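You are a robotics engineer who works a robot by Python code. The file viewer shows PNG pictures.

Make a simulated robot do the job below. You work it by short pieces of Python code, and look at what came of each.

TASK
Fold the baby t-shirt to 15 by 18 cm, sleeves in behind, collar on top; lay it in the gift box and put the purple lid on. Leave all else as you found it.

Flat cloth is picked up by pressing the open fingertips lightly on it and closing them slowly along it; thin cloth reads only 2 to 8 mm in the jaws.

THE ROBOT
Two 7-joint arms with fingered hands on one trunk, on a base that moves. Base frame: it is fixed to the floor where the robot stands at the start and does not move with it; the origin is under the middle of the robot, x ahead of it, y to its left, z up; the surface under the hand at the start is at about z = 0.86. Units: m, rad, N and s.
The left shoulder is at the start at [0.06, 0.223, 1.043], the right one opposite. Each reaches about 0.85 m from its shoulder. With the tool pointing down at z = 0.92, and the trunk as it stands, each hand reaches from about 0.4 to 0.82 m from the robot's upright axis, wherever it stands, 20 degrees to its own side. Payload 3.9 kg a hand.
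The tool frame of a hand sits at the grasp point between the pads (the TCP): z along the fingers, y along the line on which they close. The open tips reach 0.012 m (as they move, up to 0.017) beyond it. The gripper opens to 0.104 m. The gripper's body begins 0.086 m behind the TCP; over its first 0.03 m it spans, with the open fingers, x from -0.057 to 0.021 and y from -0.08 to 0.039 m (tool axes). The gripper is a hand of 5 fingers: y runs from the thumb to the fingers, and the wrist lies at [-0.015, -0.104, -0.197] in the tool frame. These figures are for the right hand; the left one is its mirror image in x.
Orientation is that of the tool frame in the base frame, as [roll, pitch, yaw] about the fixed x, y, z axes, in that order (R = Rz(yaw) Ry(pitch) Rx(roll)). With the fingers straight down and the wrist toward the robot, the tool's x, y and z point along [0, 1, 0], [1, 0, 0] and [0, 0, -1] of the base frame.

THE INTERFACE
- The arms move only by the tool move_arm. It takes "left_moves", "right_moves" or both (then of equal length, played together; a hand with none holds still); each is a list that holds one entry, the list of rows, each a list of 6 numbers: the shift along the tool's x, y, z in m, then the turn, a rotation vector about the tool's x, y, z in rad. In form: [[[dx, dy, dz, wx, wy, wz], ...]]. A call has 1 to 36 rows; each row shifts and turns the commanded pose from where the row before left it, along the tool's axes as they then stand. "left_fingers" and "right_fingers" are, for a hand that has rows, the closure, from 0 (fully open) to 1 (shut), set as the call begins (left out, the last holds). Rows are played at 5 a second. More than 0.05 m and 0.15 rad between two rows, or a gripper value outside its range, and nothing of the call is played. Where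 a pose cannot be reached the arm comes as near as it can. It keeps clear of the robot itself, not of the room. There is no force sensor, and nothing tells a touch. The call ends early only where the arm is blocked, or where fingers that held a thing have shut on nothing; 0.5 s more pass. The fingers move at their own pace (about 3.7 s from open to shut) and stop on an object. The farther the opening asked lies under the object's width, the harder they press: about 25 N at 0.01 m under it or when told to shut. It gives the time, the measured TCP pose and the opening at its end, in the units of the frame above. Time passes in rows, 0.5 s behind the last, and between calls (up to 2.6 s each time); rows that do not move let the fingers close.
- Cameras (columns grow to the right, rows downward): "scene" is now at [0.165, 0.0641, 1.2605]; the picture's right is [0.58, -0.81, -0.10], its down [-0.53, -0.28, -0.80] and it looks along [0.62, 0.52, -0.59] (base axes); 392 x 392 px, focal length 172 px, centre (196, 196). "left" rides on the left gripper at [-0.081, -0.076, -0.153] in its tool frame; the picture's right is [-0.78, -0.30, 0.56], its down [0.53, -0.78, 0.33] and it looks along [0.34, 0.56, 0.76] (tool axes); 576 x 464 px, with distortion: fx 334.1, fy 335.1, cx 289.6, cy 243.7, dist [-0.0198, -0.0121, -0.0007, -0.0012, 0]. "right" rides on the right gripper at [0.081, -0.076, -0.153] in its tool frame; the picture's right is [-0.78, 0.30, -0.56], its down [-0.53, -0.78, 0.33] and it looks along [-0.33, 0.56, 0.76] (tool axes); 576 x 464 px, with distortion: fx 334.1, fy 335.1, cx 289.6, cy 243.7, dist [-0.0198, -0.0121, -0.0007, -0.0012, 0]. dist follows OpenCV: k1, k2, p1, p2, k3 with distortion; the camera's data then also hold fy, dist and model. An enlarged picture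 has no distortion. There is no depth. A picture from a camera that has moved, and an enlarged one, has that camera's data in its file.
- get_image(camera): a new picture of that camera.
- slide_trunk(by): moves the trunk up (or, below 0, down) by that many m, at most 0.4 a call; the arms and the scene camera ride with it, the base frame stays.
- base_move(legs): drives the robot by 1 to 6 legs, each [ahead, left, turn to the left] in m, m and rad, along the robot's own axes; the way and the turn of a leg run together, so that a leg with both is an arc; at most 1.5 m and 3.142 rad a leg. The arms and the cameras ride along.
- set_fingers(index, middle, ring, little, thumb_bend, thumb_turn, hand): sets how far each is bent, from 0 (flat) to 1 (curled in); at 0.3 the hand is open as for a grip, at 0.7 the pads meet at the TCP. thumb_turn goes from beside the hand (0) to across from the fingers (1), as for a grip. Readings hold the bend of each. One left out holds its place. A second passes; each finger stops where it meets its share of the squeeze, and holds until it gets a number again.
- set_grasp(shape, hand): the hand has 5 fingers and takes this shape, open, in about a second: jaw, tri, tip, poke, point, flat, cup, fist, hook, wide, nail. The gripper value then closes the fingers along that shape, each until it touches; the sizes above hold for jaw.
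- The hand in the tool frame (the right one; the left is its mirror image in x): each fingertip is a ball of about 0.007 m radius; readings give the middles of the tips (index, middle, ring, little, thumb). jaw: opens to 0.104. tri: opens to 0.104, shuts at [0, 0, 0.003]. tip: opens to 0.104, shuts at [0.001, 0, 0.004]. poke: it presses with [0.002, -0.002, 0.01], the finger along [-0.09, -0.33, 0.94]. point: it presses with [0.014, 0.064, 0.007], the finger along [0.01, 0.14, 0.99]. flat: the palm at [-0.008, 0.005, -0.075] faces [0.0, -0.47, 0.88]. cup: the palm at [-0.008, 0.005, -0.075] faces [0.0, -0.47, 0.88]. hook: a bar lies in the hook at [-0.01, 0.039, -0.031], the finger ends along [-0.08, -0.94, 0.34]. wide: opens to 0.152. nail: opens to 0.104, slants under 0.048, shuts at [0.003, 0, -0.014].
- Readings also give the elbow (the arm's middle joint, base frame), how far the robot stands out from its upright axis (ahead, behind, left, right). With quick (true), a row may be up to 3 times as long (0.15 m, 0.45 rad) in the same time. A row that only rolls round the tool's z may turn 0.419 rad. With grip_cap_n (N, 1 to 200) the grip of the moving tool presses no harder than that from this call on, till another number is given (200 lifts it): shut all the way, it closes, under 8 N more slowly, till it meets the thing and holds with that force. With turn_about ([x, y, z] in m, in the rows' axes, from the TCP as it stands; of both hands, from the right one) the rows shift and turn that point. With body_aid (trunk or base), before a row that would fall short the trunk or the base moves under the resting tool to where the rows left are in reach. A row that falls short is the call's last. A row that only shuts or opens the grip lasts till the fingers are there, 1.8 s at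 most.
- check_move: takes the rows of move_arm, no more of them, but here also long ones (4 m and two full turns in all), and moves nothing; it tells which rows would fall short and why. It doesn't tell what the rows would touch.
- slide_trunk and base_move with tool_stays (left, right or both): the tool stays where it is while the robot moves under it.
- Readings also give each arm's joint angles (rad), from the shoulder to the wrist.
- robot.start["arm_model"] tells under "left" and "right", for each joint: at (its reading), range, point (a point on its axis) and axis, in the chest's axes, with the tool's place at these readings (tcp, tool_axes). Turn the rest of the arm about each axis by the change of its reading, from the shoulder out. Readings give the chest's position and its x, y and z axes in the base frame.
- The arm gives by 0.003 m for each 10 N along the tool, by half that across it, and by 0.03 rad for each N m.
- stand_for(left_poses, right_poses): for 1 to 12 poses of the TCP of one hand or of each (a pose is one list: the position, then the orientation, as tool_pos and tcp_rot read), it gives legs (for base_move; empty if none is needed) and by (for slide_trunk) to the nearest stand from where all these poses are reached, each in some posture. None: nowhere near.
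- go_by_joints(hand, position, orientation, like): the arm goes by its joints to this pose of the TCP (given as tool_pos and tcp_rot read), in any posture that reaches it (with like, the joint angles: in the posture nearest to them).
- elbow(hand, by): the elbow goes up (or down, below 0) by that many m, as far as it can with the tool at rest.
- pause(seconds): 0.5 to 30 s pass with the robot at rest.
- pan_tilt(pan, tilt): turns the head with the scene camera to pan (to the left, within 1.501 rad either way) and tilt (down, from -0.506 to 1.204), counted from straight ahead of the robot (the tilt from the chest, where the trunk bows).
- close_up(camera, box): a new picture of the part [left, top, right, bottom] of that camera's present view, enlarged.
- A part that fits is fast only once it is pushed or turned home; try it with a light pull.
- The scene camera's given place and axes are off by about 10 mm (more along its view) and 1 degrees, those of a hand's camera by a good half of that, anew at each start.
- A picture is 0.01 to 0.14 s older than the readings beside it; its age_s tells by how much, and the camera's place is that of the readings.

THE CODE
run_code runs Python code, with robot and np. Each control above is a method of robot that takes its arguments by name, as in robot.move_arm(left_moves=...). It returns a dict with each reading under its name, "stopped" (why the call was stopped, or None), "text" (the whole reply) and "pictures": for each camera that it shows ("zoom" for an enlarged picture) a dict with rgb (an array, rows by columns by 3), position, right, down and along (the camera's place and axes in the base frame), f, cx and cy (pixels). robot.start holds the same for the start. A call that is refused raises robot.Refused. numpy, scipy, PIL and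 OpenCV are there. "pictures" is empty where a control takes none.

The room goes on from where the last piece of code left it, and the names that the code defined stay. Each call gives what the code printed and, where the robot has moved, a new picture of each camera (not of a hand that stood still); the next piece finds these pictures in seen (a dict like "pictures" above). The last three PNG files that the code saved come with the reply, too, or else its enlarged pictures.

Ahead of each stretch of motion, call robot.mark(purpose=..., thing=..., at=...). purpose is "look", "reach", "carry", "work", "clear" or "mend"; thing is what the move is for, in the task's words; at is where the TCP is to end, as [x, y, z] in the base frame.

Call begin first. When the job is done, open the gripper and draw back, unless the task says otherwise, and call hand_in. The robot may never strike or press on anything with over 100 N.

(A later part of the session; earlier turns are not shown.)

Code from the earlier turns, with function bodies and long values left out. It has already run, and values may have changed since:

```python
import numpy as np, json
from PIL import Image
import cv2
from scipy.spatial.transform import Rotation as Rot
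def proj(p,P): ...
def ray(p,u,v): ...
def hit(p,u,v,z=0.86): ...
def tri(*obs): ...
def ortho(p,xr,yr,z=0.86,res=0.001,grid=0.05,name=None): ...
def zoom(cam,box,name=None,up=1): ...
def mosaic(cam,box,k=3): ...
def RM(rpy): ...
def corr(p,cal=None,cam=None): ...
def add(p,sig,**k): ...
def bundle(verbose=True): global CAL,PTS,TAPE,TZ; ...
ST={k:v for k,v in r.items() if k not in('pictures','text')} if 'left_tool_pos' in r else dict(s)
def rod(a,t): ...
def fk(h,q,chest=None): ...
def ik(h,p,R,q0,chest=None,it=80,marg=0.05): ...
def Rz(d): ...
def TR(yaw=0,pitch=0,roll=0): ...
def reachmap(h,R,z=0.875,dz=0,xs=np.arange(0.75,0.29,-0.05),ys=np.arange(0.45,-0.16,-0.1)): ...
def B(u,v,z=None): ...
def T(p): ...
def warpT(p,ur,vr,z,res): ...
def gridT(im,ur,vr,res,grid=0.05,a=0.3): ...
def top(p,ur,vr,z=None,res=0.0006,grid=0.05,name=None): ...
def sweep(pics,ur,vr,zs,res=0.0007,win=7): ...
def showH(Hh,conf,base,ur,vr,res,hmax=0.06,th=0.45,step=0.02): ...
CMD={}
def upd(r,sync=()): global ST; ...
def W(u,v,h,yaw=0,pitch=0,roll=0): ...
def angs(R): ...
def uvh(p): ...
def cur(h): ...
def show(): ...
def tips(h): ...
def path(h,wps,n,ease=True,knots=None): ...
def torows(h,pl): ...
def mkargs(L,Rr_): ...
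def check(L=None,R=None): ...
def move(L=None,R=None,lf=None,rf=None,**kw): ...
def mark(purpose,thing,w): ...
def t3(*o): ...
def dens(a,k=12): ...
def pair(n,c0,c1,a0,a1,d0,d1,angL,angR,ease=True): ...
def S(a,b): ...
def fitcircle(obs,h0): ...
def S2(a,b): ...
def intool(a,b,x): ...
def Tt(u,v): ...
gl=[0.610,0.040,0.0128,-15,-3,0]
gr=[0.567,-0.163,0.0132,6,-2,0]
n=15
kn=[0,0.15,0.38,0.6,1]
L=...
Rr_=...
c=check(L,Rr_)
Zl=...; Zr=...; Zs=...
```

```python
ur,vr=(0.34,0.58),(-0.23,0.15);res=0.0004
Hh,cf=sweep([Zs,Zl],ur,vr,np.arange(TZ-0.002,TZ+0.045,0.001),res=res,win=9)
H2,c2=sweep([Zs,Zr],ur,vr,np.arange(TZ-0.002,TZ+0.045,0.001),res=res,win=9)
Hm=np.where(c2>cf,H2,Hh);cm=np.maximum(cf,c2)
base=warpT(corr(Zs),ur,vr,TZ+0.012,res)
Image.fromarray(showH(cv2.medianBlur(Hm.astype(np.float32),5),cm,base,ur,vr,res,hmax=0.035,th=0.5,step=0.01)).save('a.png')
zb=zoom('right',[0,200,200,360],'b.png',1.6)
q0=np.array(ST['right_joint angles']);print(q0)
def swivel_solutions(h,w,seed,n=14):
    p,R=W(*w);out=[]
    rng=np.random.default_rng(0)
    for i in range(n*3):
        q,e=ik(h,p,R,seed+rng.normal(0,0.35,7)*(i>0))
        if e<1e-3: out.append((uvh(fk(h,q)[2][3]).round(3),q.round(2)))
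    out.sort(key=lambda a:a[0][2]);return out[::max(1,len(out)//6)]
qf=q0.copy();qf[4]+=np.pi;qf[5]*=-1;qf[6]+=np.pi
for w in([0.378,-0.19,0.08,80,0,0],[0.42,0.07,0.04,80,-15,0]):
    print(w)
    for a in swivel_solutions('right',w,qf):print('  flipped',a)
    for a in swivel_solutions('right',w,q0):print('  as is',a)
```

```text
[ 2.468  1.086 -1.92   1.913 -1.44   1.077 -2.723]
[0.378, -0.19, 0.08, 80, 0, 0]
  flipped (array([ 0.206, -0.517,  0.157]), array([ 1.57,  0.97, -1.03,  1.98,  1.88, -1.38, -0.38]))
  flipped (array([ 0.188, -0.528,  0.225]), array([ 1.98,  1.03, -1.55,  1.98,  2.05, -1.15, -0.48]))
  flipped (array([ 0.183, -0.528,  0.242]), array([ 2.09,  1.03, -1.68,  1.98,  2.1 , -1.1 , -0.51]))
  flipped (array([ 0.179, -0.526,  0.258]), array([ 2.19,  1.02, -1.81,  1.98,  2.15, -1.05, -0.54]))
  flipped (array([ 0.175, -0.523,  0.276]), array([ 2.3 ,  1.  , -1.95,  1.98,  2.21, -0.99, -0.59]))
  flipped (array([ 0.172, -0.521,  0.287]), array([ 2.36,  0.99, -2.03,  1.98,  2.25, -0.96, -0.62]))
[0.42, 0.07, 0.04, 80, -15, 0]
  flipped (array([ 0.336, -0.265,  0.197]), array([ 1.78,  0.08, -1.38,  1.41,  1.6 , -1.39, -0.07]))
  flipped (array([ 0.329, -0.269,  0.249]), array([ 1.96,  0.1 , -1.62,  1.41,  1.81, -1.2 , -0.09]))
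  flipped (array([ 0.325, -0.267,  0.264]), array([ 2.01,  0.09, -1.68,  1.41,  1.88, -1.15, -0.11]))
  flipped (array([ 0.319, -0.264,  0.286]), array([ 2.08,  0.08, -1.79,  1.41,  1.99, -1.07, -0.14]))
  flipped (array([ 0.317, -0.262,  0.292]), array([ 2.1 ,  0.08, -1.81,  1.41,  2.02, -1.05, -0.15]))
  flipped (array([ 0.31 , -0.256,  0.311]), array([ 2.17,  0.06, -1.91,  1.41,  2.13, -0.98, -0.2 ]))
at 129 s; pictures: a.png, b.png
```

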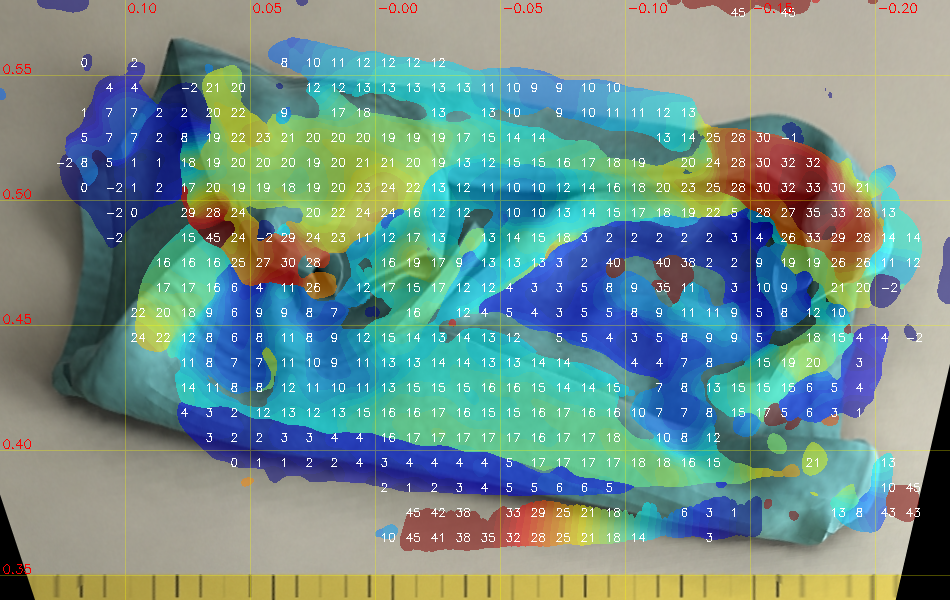

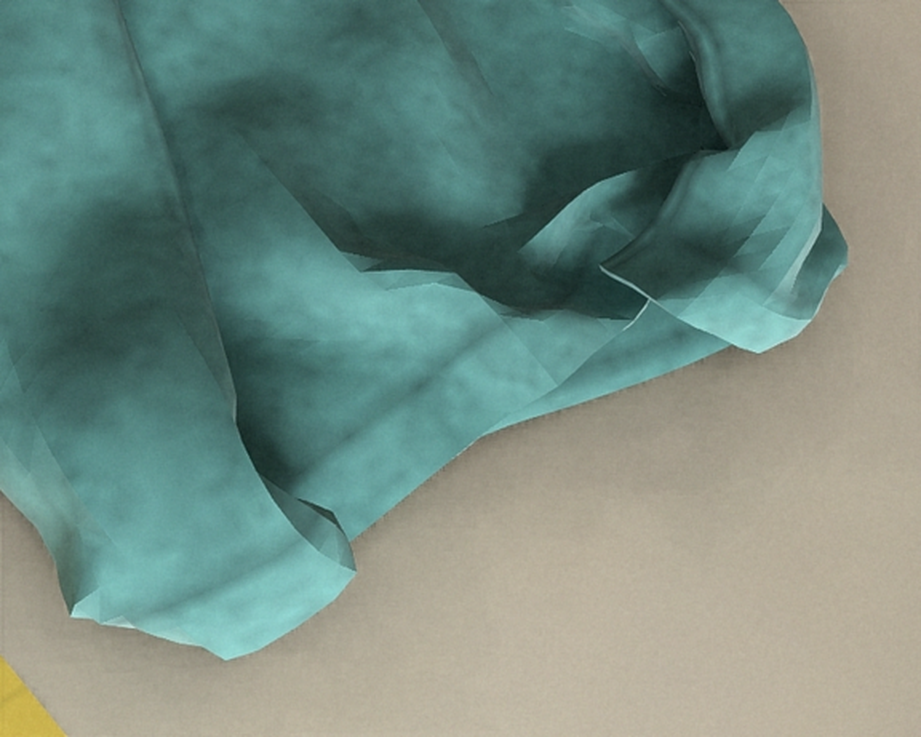

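```python
wt=[0.378,-0.195,0.10,80,0,0]
p,R=W(*wt);qt,e=ik('right',p,R,np.array([2.25,1.02,-1.85,1.95,2.15,-1.05,-0.54]));print(qt.round(2),e)
for t in np.linspace(0,1,11):
    pp,RR,pts,_=fk('right',q0+t*(qt-q0))
    print(round(t,1),'tcp',uvh(pp).round(3),'cam',uvh(pp+RR@[0.081,-0.076,-0.153]).round(3),'wrist',uvh(pts[5]).round(3))
print('left',cur('left').round(3))
```

```text
[ 2.26  1.02 -1.83  1.95  2.2  -1.08 -0.56] 1.5451156337188943e-06
0.0 tcp [ 0.46  -0.273  0.159] cam [ 0.347 -0.237  0.306] wrist [ 0.359 -0.337  0.348]
0.1 tcp [ 0.43  -0.185  0.191] cam [ 0.353 -0.225  0.359] wrist [ 0.361 -0.334  0.343]
0.2 tcp [ 0.416 -0.129  0.255] cam [ 0.379 -0.242  0.402] wrist [ 0.363 -0.33   0.338]
0.3 tcp [ 0.428 -0.112  0.327] cam [ 0.417 -0.278  0.416] wrist [ 0.365 -0.326  0.333]
0.4 tcp [ 0.467 -0.129  0.377] cam [ 0.455 -0.317  0.393] wrist [ 0.366 -0.322  0.328]
0.5 tcp [ 0.519 -0.166  0.385] cam [ 0.474 -0.343  0.338] wrist [ 0.368 -0.319  0.323]
0.6 tcp [ 0.562 -0.204  0.345] cam [ 0.463 -0.348  0.272] wrist [ 0.37  -0.315  0.318]
0.7 tcp [ 0.574 -0.228  0.271] cam [ 0.424 -0.331  0.219] wrist [ 0.371 -0.311  0.313]
0.8 tcp [ 0.544 -0.231  0.187] cam [ 0.37  -0.303  0.198] wrist [ 0.372 -0.308  0.308]
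0.9 tcp [ 0.474 -0.216  0.123] cam [ 0.318 -0.275  0.213] wrist [ 0.373 -0.304  0.302]
1.0 tcp [ 0.378 -0.195  0.1  ] cam [ 0.285 -0.256  0.253] wrist [ 0.375 -0.3    0.297]
left [ 4.9e-01  3.0e-02  1.4e-01 -5.0e+01  4.0e+00  0.0e+00]
at 129 s; pictures: none, as the robot has not moved
```

```python
mark('reach','baby t-shirt (hem corners)',wt)
try:
    r=robot.go_by_joints(hand='right',position=[float(x) for x in p],orientation=[float(x) for x in Rot.from_matrix(R).as_euler('xyz')],like=[float(x) for x in qt])
    upd(r);CMD['right']=(p,R);show()
except robot.Refused as e: print('refused',e)
```

```text
left uvh [0.4896 0.0297 0.1403] ang [-50.2   4.    0.2] err [-0.4 -0.3  0.3] w 0.0463 jaw q [2.215, 0.658, -1.733, 1.696, 1.826, -0.944, 0.182] elbow [0.25  0.378 0.3  ]
right uvh [ 0.3782 -0.1952  0.0994] ang [80.  -0.   0.1] err [ 0.2 -0.2 -0.6] w 0.0482 jaw q [2.175, 1.037, -1.714, 1.948, 2.166, -1.131, -0.532] elbow [ 0.175 -0.526  0.254]
stopped None clock 134.5 chest [-0.031 -0.031  0.187]
at 135 s; pictures: scene, right
```

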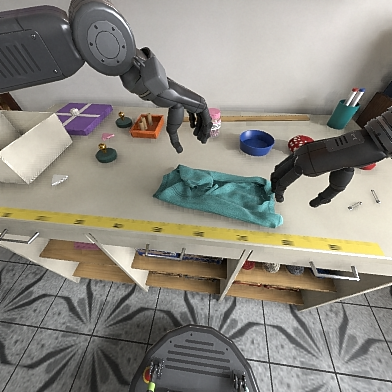

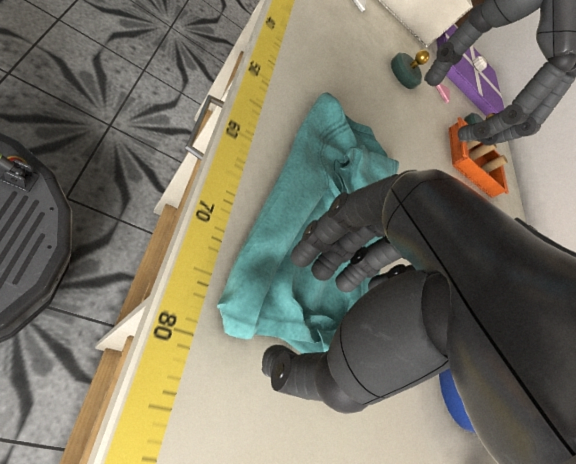

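```python
Zr2=mosaic('right',[200,240,340,370],5);Image.fromarray(Zr2['rgb']).save('a.png')
zb['cam']='right'
cs=corr(Zs)
def Tt(u,v): return tuple(proj(cs,B(u,v,TZ+0.006))[0])
print('near side tip',t3((Zs,*Tt(0.367,-0.182)),(zb,73/1.6,615/1.6)))
print('near end',t3((Zs,*Tt(0.379,-0.2)),(zb,225/1.6,659/1.6)))
print('near inner',t3((Zs,*Tt(0.404,-0.204)),(zb,356/1.6,571/1.6)))
print('far corner tip',t3((Zs,*Tt(0.4655,-0.177)),(zb,600/1.6,266/1.6)))
print('far end',t3((Zs,*Tt(0.478,-0.207)),(zb,760/1.6,353/1.6)))
ax=np.radians(9.5);A_=np.array([-np.sin(ax),-np.cos(ax)]);E_=np.array([np.cos(ax),-np.sin(ax)])
C0=np.array([0.477,0.123])
def SF(t,s_): return C0+t*A_+s_*E_
def toSF(u,v): d=np.array([u,v])-C0;return np.round([d@A_,d@E_],4)
for nm,pt in dict(colN=(0.436,0.131),colF=(0.514,0.12),nearA=(0.406,0.04),nearB=(0.379,-0.1),nearC=(0.367,-0.18),farA=(0.556,0.04),farB=(0.536,-0.1),farC=(0.527,-0.15),hemN=(0.385,-0.2),hemM=(0.43,-0.188),hemF=(0.49,-0.203)).items():print(nm,toSF(*pt))
n=14
L=path('left',[[0.508,-0.178,0.075,-90,0,0]],n);Rr_=path('right',[[0.378,-0.185,0.07,80,0,0]],n)
L2=np.array([[0.508+0.04*t,-0.178+0.23*t,0.02+0.07*np.sin(np.pi*t),-90,20*t,0] for t in np.linspace(0,1,14)])
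R2=np.array([[0.378+0.04*t,-0.185+0.23*t,0.02+0.07*np.sin(np.pi*t),80,-20*t,0] for t in np.linspace(0,1,14)])
c=check(np.vstack([L,L2]),np.vstack([Rr_,R2]))
```

```text
near side tip (array([ 0.367 , -0.1817,  0.0063]), [0.0003, 0.0003])
near end (array([ 0.3781, -0.1994,  0.0073]), [0.0001, 0.0001])
near inner (array([ 0.3975, -0.1995,  0.0149]), [0.0, 0.0])
far corner tip (array([ 0.4597, -0.1746,  0.012 ]), [0.0003, 0.0003])
far end (array([ 0.4747, -0.205 ,  0.0097]), [0.0001, 0.0001])
colN [-0.0011 -0.0418]
colF [-0.0031  0.037 ]
nearA [ 0.0936 -0.0563]
nearB [ 0.2361 -0.0599]
nearC [ 0.317  -0.0585]
farA [0.0688 0.0916]
farB [0.2102 0.095 ]
farC [0.261  0.0944]
hemN [ 0.3338 -0.0374]
hemM [0.3145 0.005 ]
hemF [0.3194 0.0666]
!! big row left_moves 0.05499999999999994 0.06548577932018952
every row is in reach
left fingertips at the last pose, as now bent (base frame): [[0.525, 0.133, 0.89], [0.542, 0.137, 0.89], [0.558, 0.142, 0.893], [0.572, 0.148, 0.905], [0.519, 0.193, 0.869]]
right fingertips at the last pose, as now bent (base frame): [[0.393, 0.158, 0.868], [0.41, 0.158, 0.868], [0.427, 0.16, 0.872], [0.442, 0.167, 0.882], [0.401, 0.099, 0.89]]
at 135 s; pictures: scene, a.png
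```

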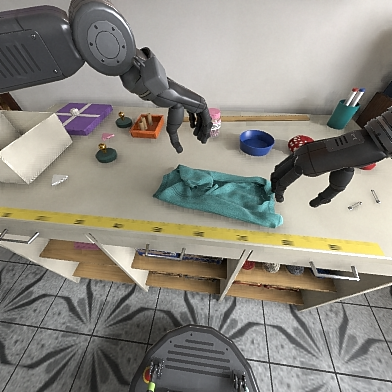

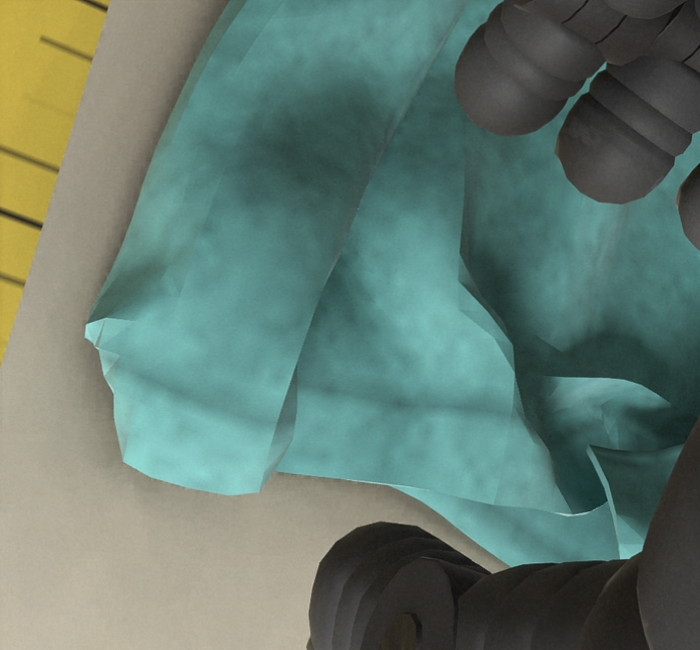

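```python
gl=[*SF(0.300,0.072),0.0138,-93,-3,0];gr=[*SF(0.310,-0.043),0.0135,81,4,0]
print(np.round(gl,4),np.round(gr,4))
n=17;kn=[0,0.7,1]
L=path('left',[[gl[0],gl[1]+0.005,0.07,-92,-2,0],gl],n,knots=kn);Rr_=path('right',[[gr[0],gr[1],0.07,81,3,0],gr],n,knots=kn)
c=check(L,Rr_)
if 'every row is in reach' in c['text']:
    mark('reach','baby t-shirt (hem corners)',gl)
    r=move(L,Rr_,lf=0.5,rf=0.48)
    print(tips('left').round(4),tips('right').round(4))
    za=zoom('left',[200,180,440,420],'a.png',1.3);zb=zoom('right',[150,180,390,420],'b.png',1.3)
    zc=zoom('scene',[220,140,320,240],'c.png',2)
```

```text
[ 4.985e-01 -1.848e-01  1.380e-02 -9.300e+01 -3.000e+00  0.000e+00] [ 3.834e-01 -1.757e-01  1.350e-02  8.100e+01  4.000e+00  0.000e+00]
every row is in reach
left fingertips at the last pose, as now bent (base frame): [[0.524, -0.109, 0.871], [0.541, -0.106, 0.871], [0.558, -0.104, 0.875], [0.573, -0.103, 0.887], [0.52, -0.046, 0.875]]
right fingertips at the last pose, as now bent (base frame): [[0.404, -0.062, 0.874], [0.421, -0.061, 0.874], [0.438, -0.06, 0.878], [0.453, -0.058, 0.89], [0.413, -0.124, 0.87]]
left uvh [ 0.4984 -0.1854  0.0134] ang [-92.8  -3.1   0.1] err [-0.1 -0.6 -0.4] w 0.051 jaw q [1.833, -0.072, -1.592, 0.911, 2.025, -1.131, -0.717] elbow [0.33  0.15  0.208]
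right uvh [ 0.384  -0.1756  0.0138] ang [81.2  4.1 -0. ] err [0.5 0.1 0.3] w 0.0532 jaw q [1.983, 1.04, -1.778, 2.0, 2.065, -0.895, -0.618] elbow [ 0.185 -0.527  0.219]
stopped None clock 139.1 chest [-0.031 -0.033  0.187]
[[ 0.4907 -0.2182  0.0072]
 [ 0.5078 -0.2192  0.0073]
 [ 0.5248 -0.2202  0.0114]
 [ 0.5392 -0.2232  0.0238]
 [ 0.5004 -0.1515  0.0124]] [[ 0.3837 -0.1409  0.0119]
 [ 0.3998 -0.1438  0.0124]
 [ 0.4162 -0.1471  0.0165]
 [ 0.4311 -0.1462  0.0283]
 [ 0.3786 -0.2084  0.0078]]
at 139 s; pictures: scene, right, left, a.png, b.png, c.png
```

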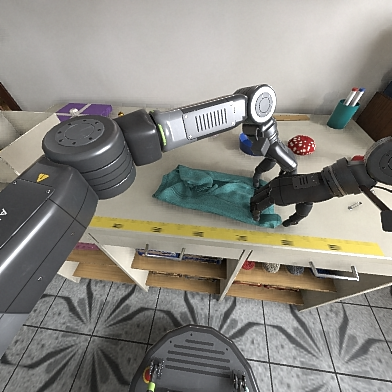

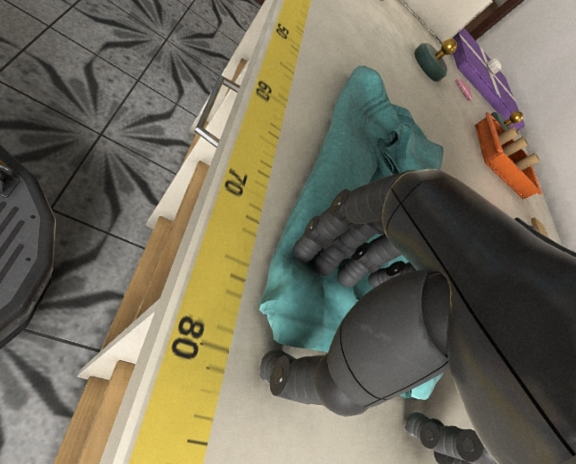

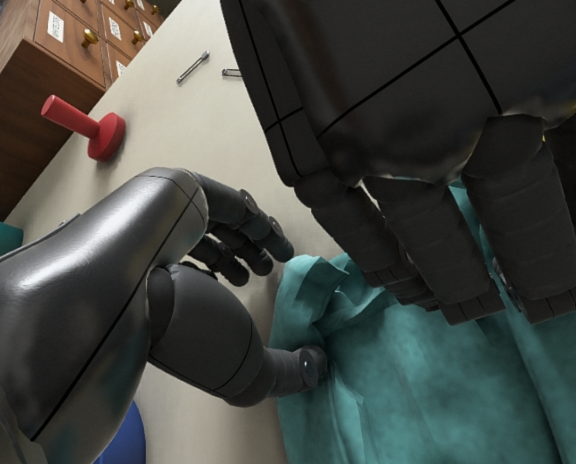

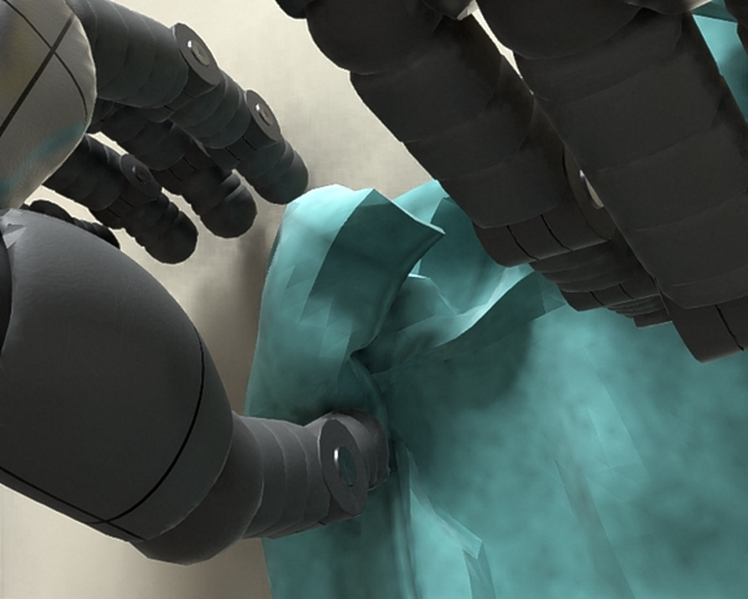

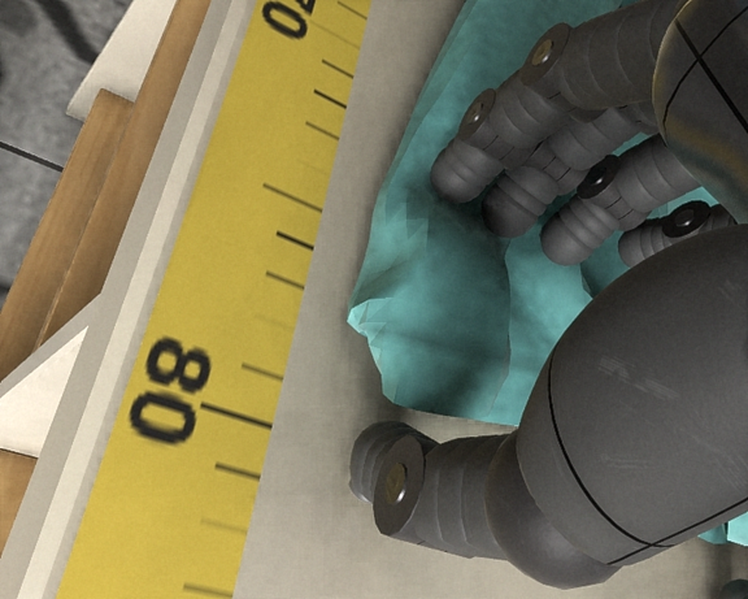

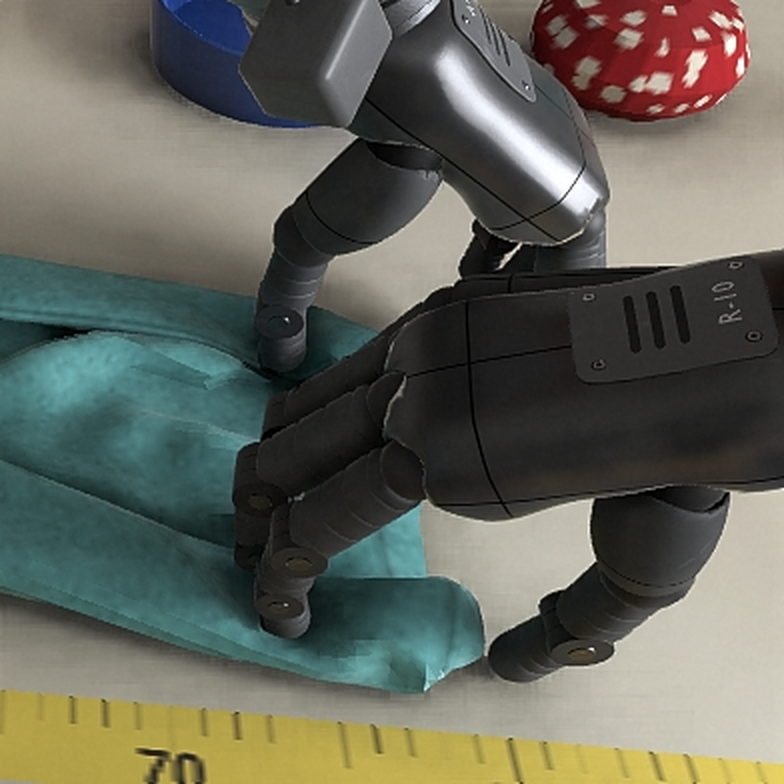

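```python
gl=[*SF(0.286,0.072),0.0128,-93,-1,0];gr=[*SF(0.295,-0.043),0.0122,81,3,0]
r=move(path('left',[gl],9,ease=False),path('right',[gr],9,ease=False),lf=1,rf=1)
for h in('left','right'):print(ST[h+'_fingertips'])
L=path('left',[[*SF(0.272,0.073),0.05,-93,-4,0]],6);Rr_=path('right',[[*SF(0.278,-0.044),0.05,81,6,0]],6)
mark('work','baby t-shirt (fold the hem half up over the sleeves)',L[-1])
r=move(L,Rr_)
for h in('left','right'):print(ST[h+'_fingertips'])
za=zoom('left',[200,220,440,460],'a.png',1.3);zb=zoom('right',[150,180,390,420],'b.png',1.3)
zc=zoom('scene',[200,140,300,240],'c.png',2.2)
```

```text
left uvh [ 0.5005 -0.173   0.0134] ang [-92.8  -1.3   0.3] err [-0.3 -2.   0.6] w 0.0 jaw q [1.815, -0.014, -1.573, 0.965, 2.023, -1.112, -0.73] elbow [0.333 0.168 0.203]
right uvh [ 0.3863 -0.1602  0.0133] ang [81.1  3.3 -0.1] err [0.4 0.6 1.1] w 0.0 jaw q [1.984, 0.99, -1.78, 1.995, 2.033, -0.881, -0.564] elbow [ 0.198 -0.516  0.223]
stopped None clock 141.4 chest [-0.031 -0.032  0.187]
[[-0.0071, 0.0049, 0.0045], [0.0119, 0.0045, 0.0054], [0.0279, 0.0018, 0.0016], [0.0432, 0.0027, -0.0112], [-0.0001, -0.0147, 0.0042]]
[[0.0061, 0.0054, 0.0046], [-0.0111, 0.0052, 0.0053], [-0.0282, 0.0009, 0.0006], [-0.0422, 0.0048, -0.0114], [-0.0005, -0.015, 0.0035]]
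left uvh [ 0.5039 -0.158   0.0495] ang [-92.8  -4.3   0.1] err [-0.2 -0.7 -0.5] w 0.0 jaw q [1.892, -0.017, -1.571, 0.932, 2.051, -1.208, -0.719] elbow [0.33  0.166 0.229]
right uvh [ 0.3878 -0.1436  0.0499] ang [81.2  6.   0. ] err [ 0.1  0.3 -0.1] w 0.0 jaw q [2.044, 0.963, -1.754, 1.983, 2.107, -0.887, -0.545] elbow [ 0.201 -0.512  0.237]
stopped None clock 143.5 chest [-0.03  -0.032  0.188]
[[-0.0054, 0.0032, 0.0049], [0.0119, 0.0029, 0.0043], [0.0278, -0.0001, 0.0004], [0.0432, 0.0027, -0.0112], [0.0006, -0.0119, 0.0044]]
[[0.0061, 0.0054, 0.0046], [-0.0119, 0.0009, 0.0034], [-0.0288, -0.0004, 0.0005], [-0.0426, 0.0017, -0.0114], [-0.0007, -0.0106, 0.004]]
at 144 s; pictures: scene, right, left, a.png, b.png, c.png
```

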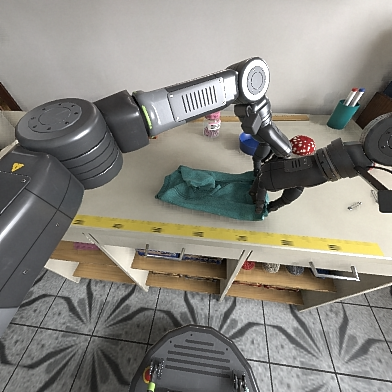

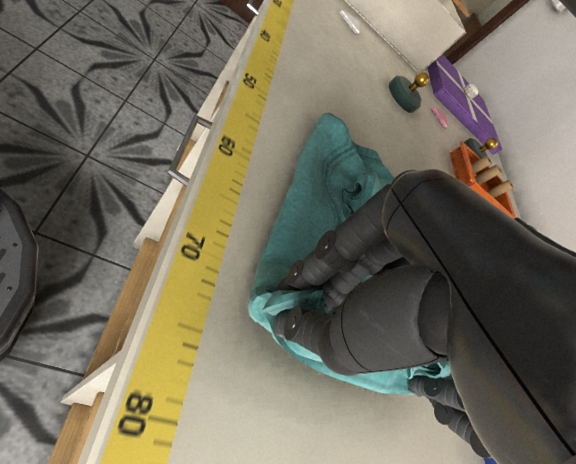

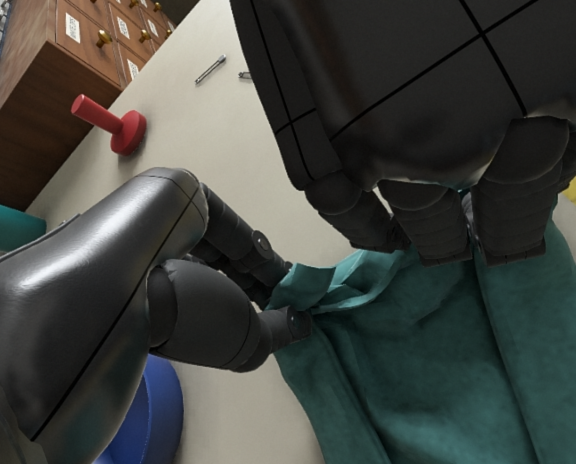

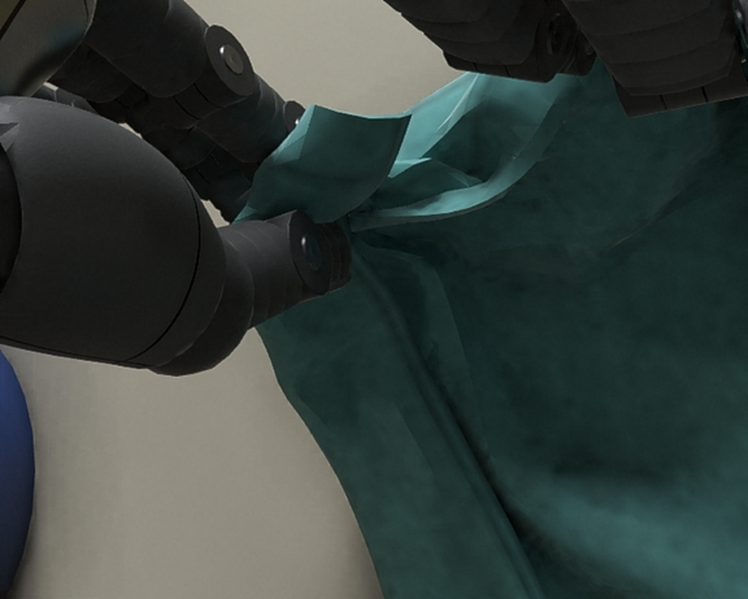

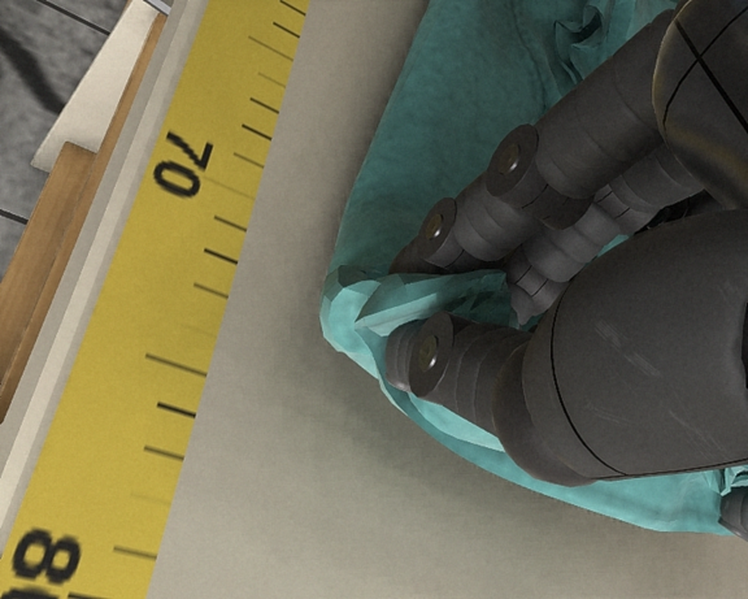

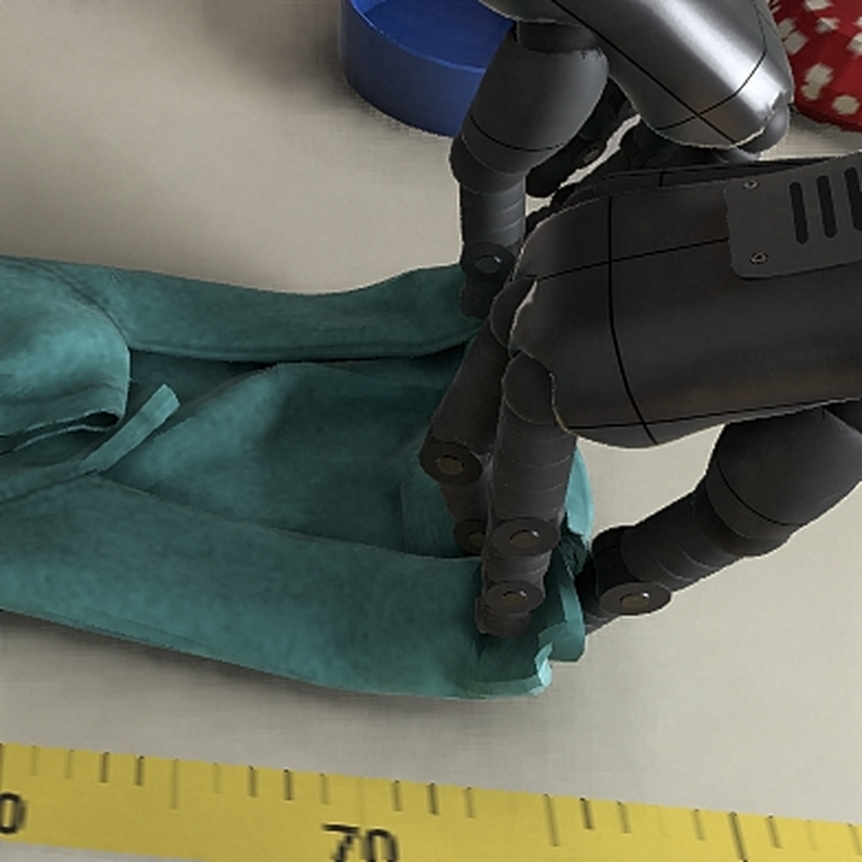

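```python
n=15;kn=[0,0.3,0.55,0.8,1]
L=path('left',[[*SF(0.225,0.074),0.088,-93,-2,0],[*SF(0.175,0.075),0.096,-93,5,0],[*SF(0.125,0.076),0.074,-93,13,0],[*SF(0.097,0.076),0.042,-93,20,0]],n,knots=kn)
Rr_=path('right',[[*SF(0.228,-0.044),0.090,81,3,0],[*SF(0.175,-0.043),0.099,81,-4,0],[*SF(0.122,-0.042),0.074,81,-12,0],[*SF(0.091,-0.041),0.034,81,-20,0]],n,knots=kn)
c=check(L,Rr_)
if 'every row is in reach' in c['text']:
    r=move(L,Rr_)
    Zs=mosaic('scene',[140,140,260,235],6);top(Zs,(0.36,0.62),(-0.12,0.16),res=0.0003,name='c.png',z=TZ+0.01)
    za=zoom('left',[200,60,576,440],'a.png',1.5);zb=zoom('right',[150,180,430,464],'b.png',1.3)
```

```text
every row is in reach
left fingertips at the last pose, as now bent (base frame): [[0.516, 0.12, 0.902], [0.533, 0.123, 0.902], [0.549, 0.13, 0.905], [0.563, 0.134, 0.917], [0.52, 0.135, 0.897]]
right fingertips at the last pose, as now bent (base frame): [[0.398, 0.13, 0.89], [0.416, 0.127, 0.893], [0.432, 0.128, 0.896], [0.447, 0.135, 0.907], [0.405, 0.115, 0.896]]
left uvh [0.5359 0.0157 0.0417] ang [-92.9  19.9   0.1] err [-0.1  0.9 -0.3] w 0.0 jaw q [1.646, 0.515, -1.326, 1.155, 2.271, -1.19, -1.121] elbow [0.299 0.337 0.156]
right uvh [0.4222 0.041  0.0342] ang [ 81.1 -20.   -0.1] err [0.7 1.  0.2] w 0.0 jaw q [2.135, 0.106, -1.854, 1.429, 2.047, -1.112, -0.202] elbow [ 0.312 -0.269  0.3  ]
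stopped None clock 147.8 chest [-0.03  -0.03   0.187]
at 150 s; pictures: scene, right, left, c.png, a.png, b.png
```

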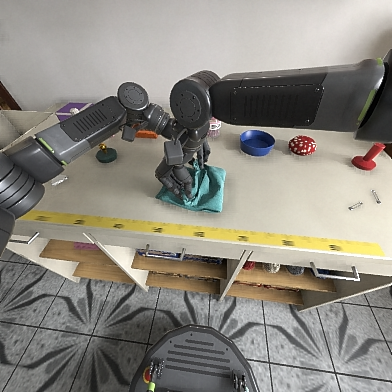

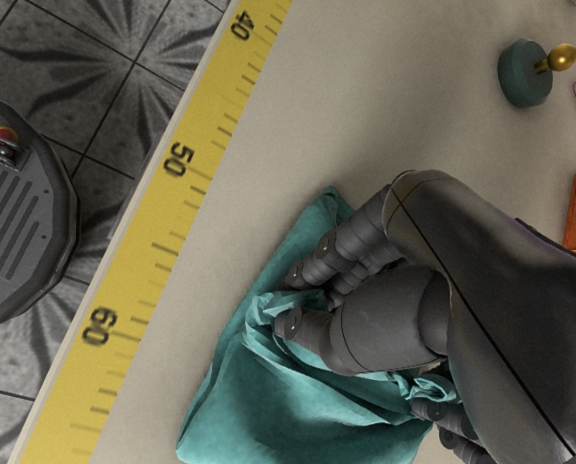

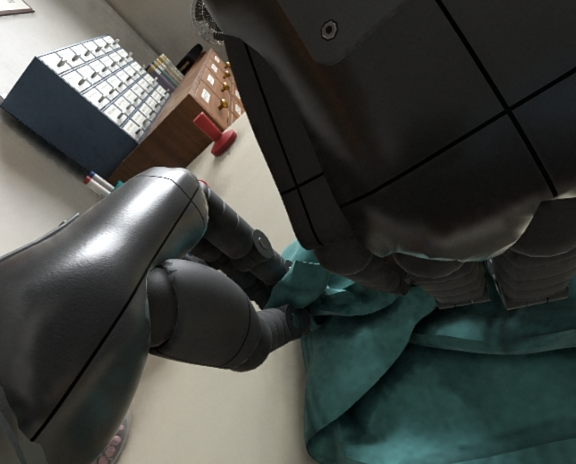

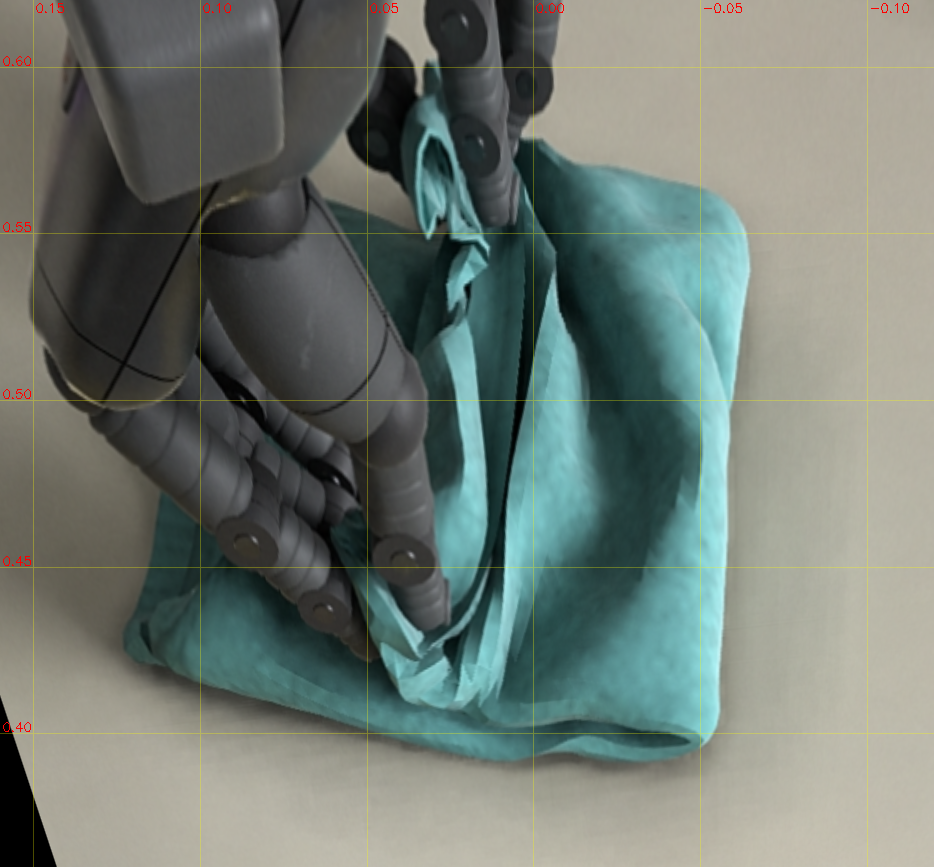

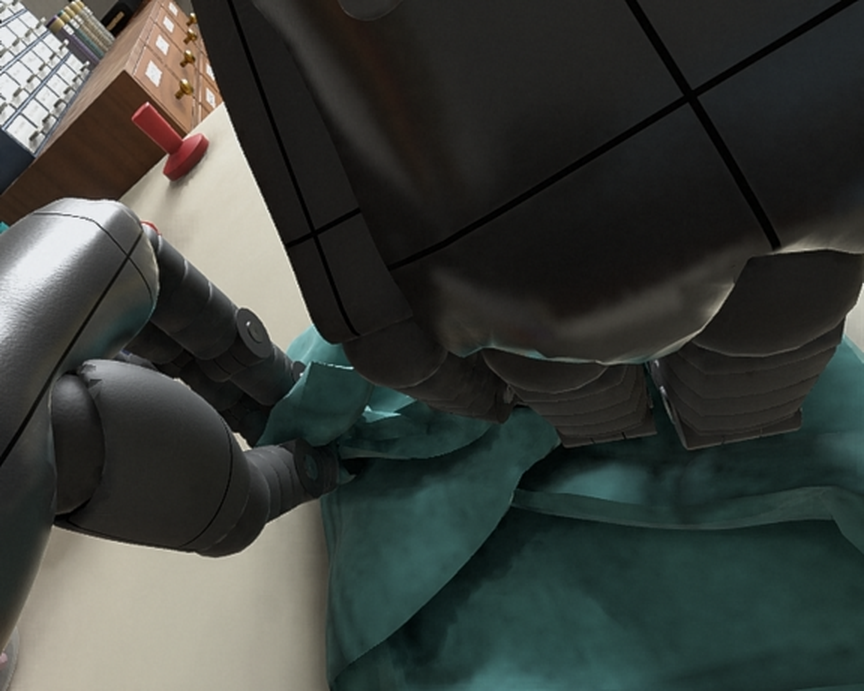

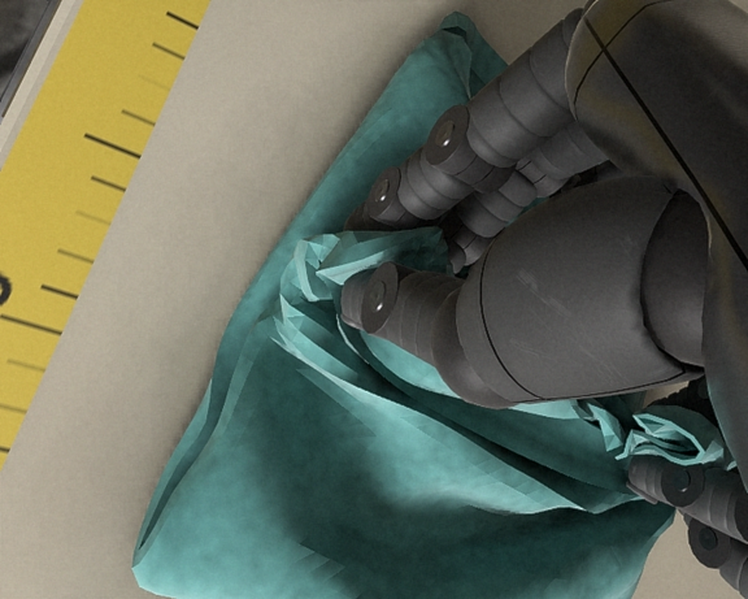

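```python
n=14;kn=[0,0.35,0.6,1]
l0,r0=cur('left'),cur('right')
L=path('left',[[l0[0],l0[1]+0.002,0.047,-93,18,0],[l0[0],l0[1]+0.002,0.085,-93,12,0],[0.535,-0.045,0.11,-90,0,0]],n,knots=kn,ease=False)
Rr_=path('right',[[r0[0],r0[1]+0.002,0.04,81,-18,0],[r0[0],r0[1]+0.002,0.08,81,-12,0],[0.415,-0.06,0.11,85,0,0]],n,knots=kn,ease=False)
c=check(L,Rr_)
if 'every row is in reach' in c['text']:
    mark('clear','baby t-shirt (let go of the hem)',L[-1])
    r=move(L,Rr_,lf=0.5,rf=0.5)
    Zs=mosaic('scene',[140,140,260,235],6);top(Zs,(0.36,0.62),(-0.12,0.16),res=0.0003,name='c.png',z=TZ+0.01)
    Zr=mosaic('right',[150,120,450,400],3);Image.fromarray(Zr['rgb']).save('b.png')
    Zl=mosaic('left',[260,230,576,464],3);Image.fromarray(Zl['rgb']).save('a.png')
```

```text
every row is in reach
left fingertips at the last pose, as now bent (base frame): [[0.527, 0.061, 0.967], [0.545, 0.066, 0.968], [0.56, 0.072, 0.972], [0.575, 0.073, 0.984], [0.531, 0.077, 0.969]]
right fingertips at the last pose, as now bent (base frame): [[0.412, 0.032, 0.967], [0.43, 0.029, 0.97], [0.446, 0.031, 0.972], [0.461, 0.035, 0.984], [0.42, 0.017, 0.968]]
left uvh [ 0.5347 -0.0459  0.1097] ang [-90.   -0.1   0.2] err [-0.3 -0.9 -0.3] w 0.0511 jaw q [1.932, 0.246, -1.468, 1.012, 2.098, -1.325, -0.796] elbow [0.322 0.253 0.243]
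right uvh [ 0.4152 -0.061   0.1099] ang [84.8 -0.1  0.1] err [ 0.2 -1.  -0.1] w 0.0517 jaw q [2.138, 0.614, -1.689, 1.728, 2.159, -1.033, -0.44] elbow [ 0.266 -0.426  0.286]
stopped None clock 153.8 chest [-0.03  -0.031  0.188]
at 154 s; pictures: scene, right, left, c.png, b.png, a.png
```

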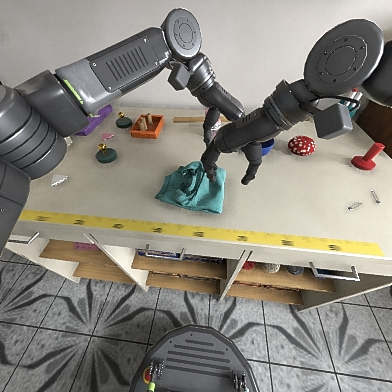

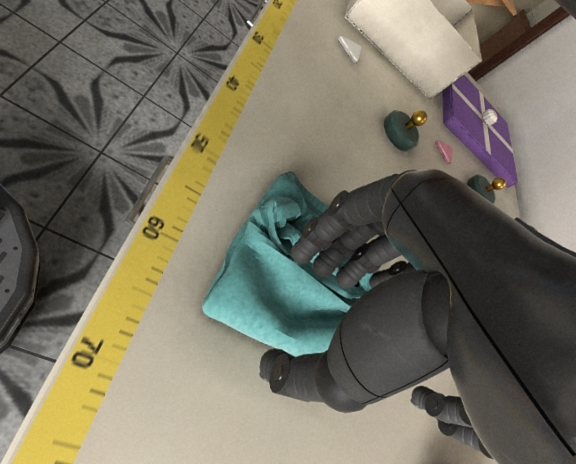

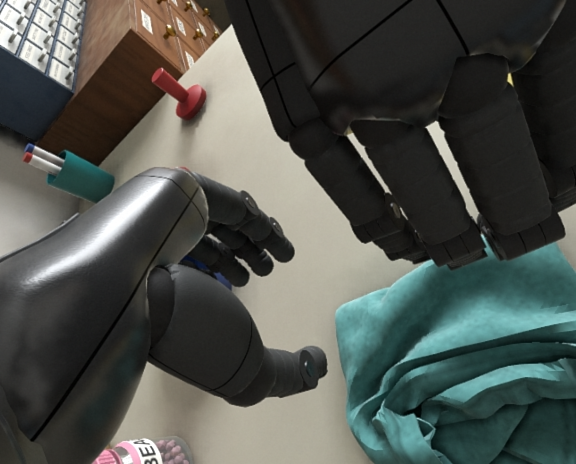

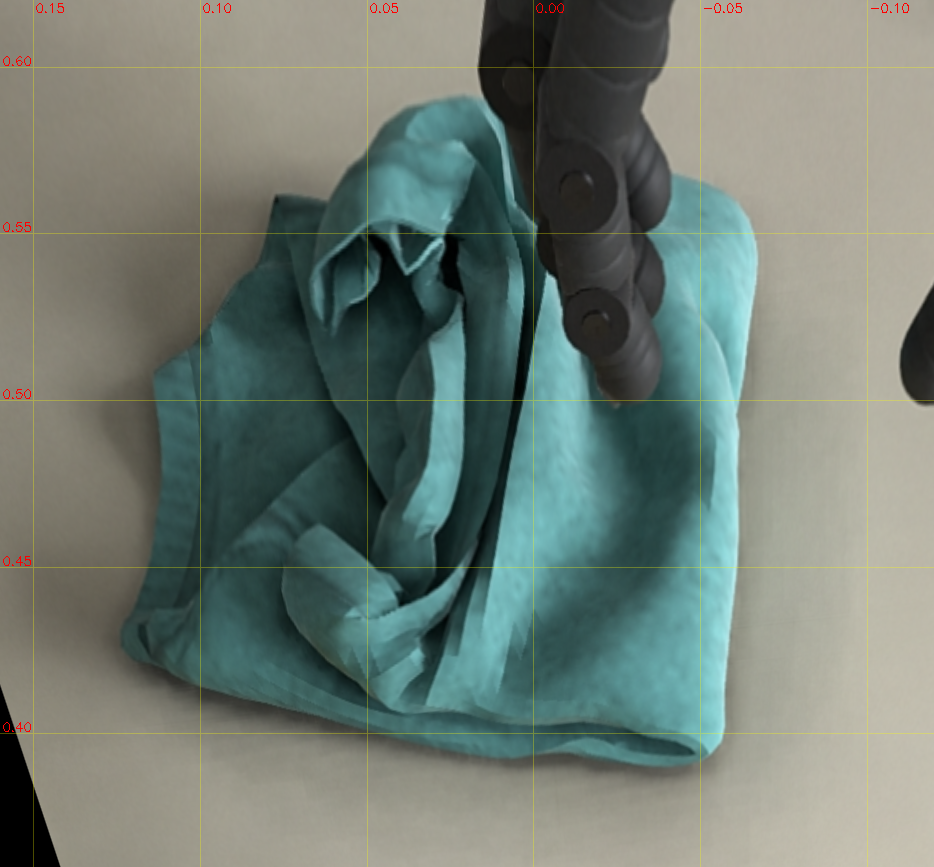

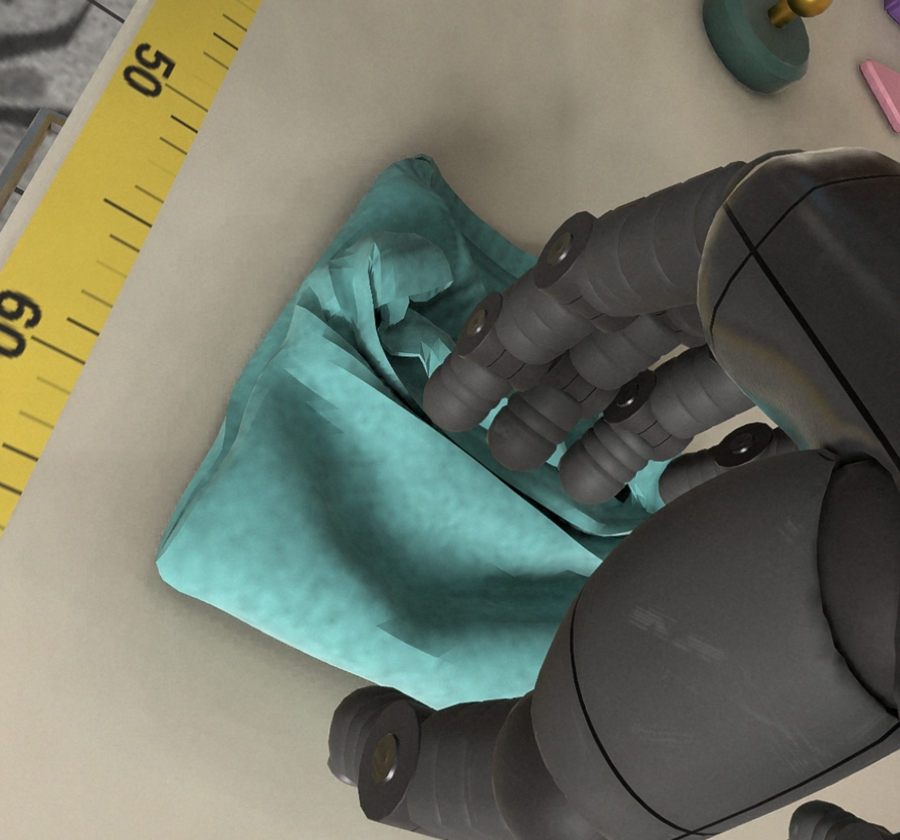

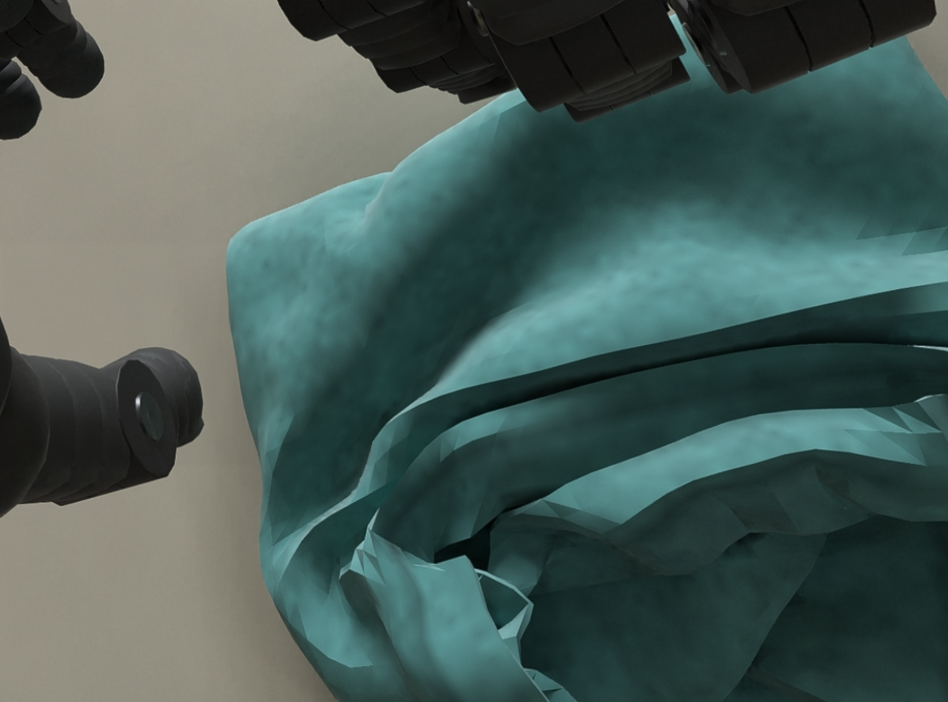

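```python
ur,vr=(0.37,0.60),(-0.09,0.14);res=0.00025
Hh,cf=sweep([Zs,Zl],ur,vr,np.arange(TZ-0.002,TZ+0.07,0.001),res=res,win=11)
H2,c2=sweep([Zs,Zr],ur,vr,np.arange(TZ-0.002,TZ+0.07,0.001),res=res,win=11)
Hm=np.where(c2>cf,H2,Hh);cm=np.maximum(cf,c2)
base=warpT(corr(Zl),ur,vr,TZ+0.035,res)
Image.fromarray(showH(cv2.medianBlur(Hm.astype(np.float32),5),cm,base,ur,vr,res,hmax=0.06,th=0.55,step=0.0075)).save('a.png')
zb=zoom('scene',[160,152,226,218],'b.png',2.5)
zc=zoom('right',[230,180,326,257],'c.png',1.6)
```

```text
at 154 s; pictures: a.png, b.png, c.png
```

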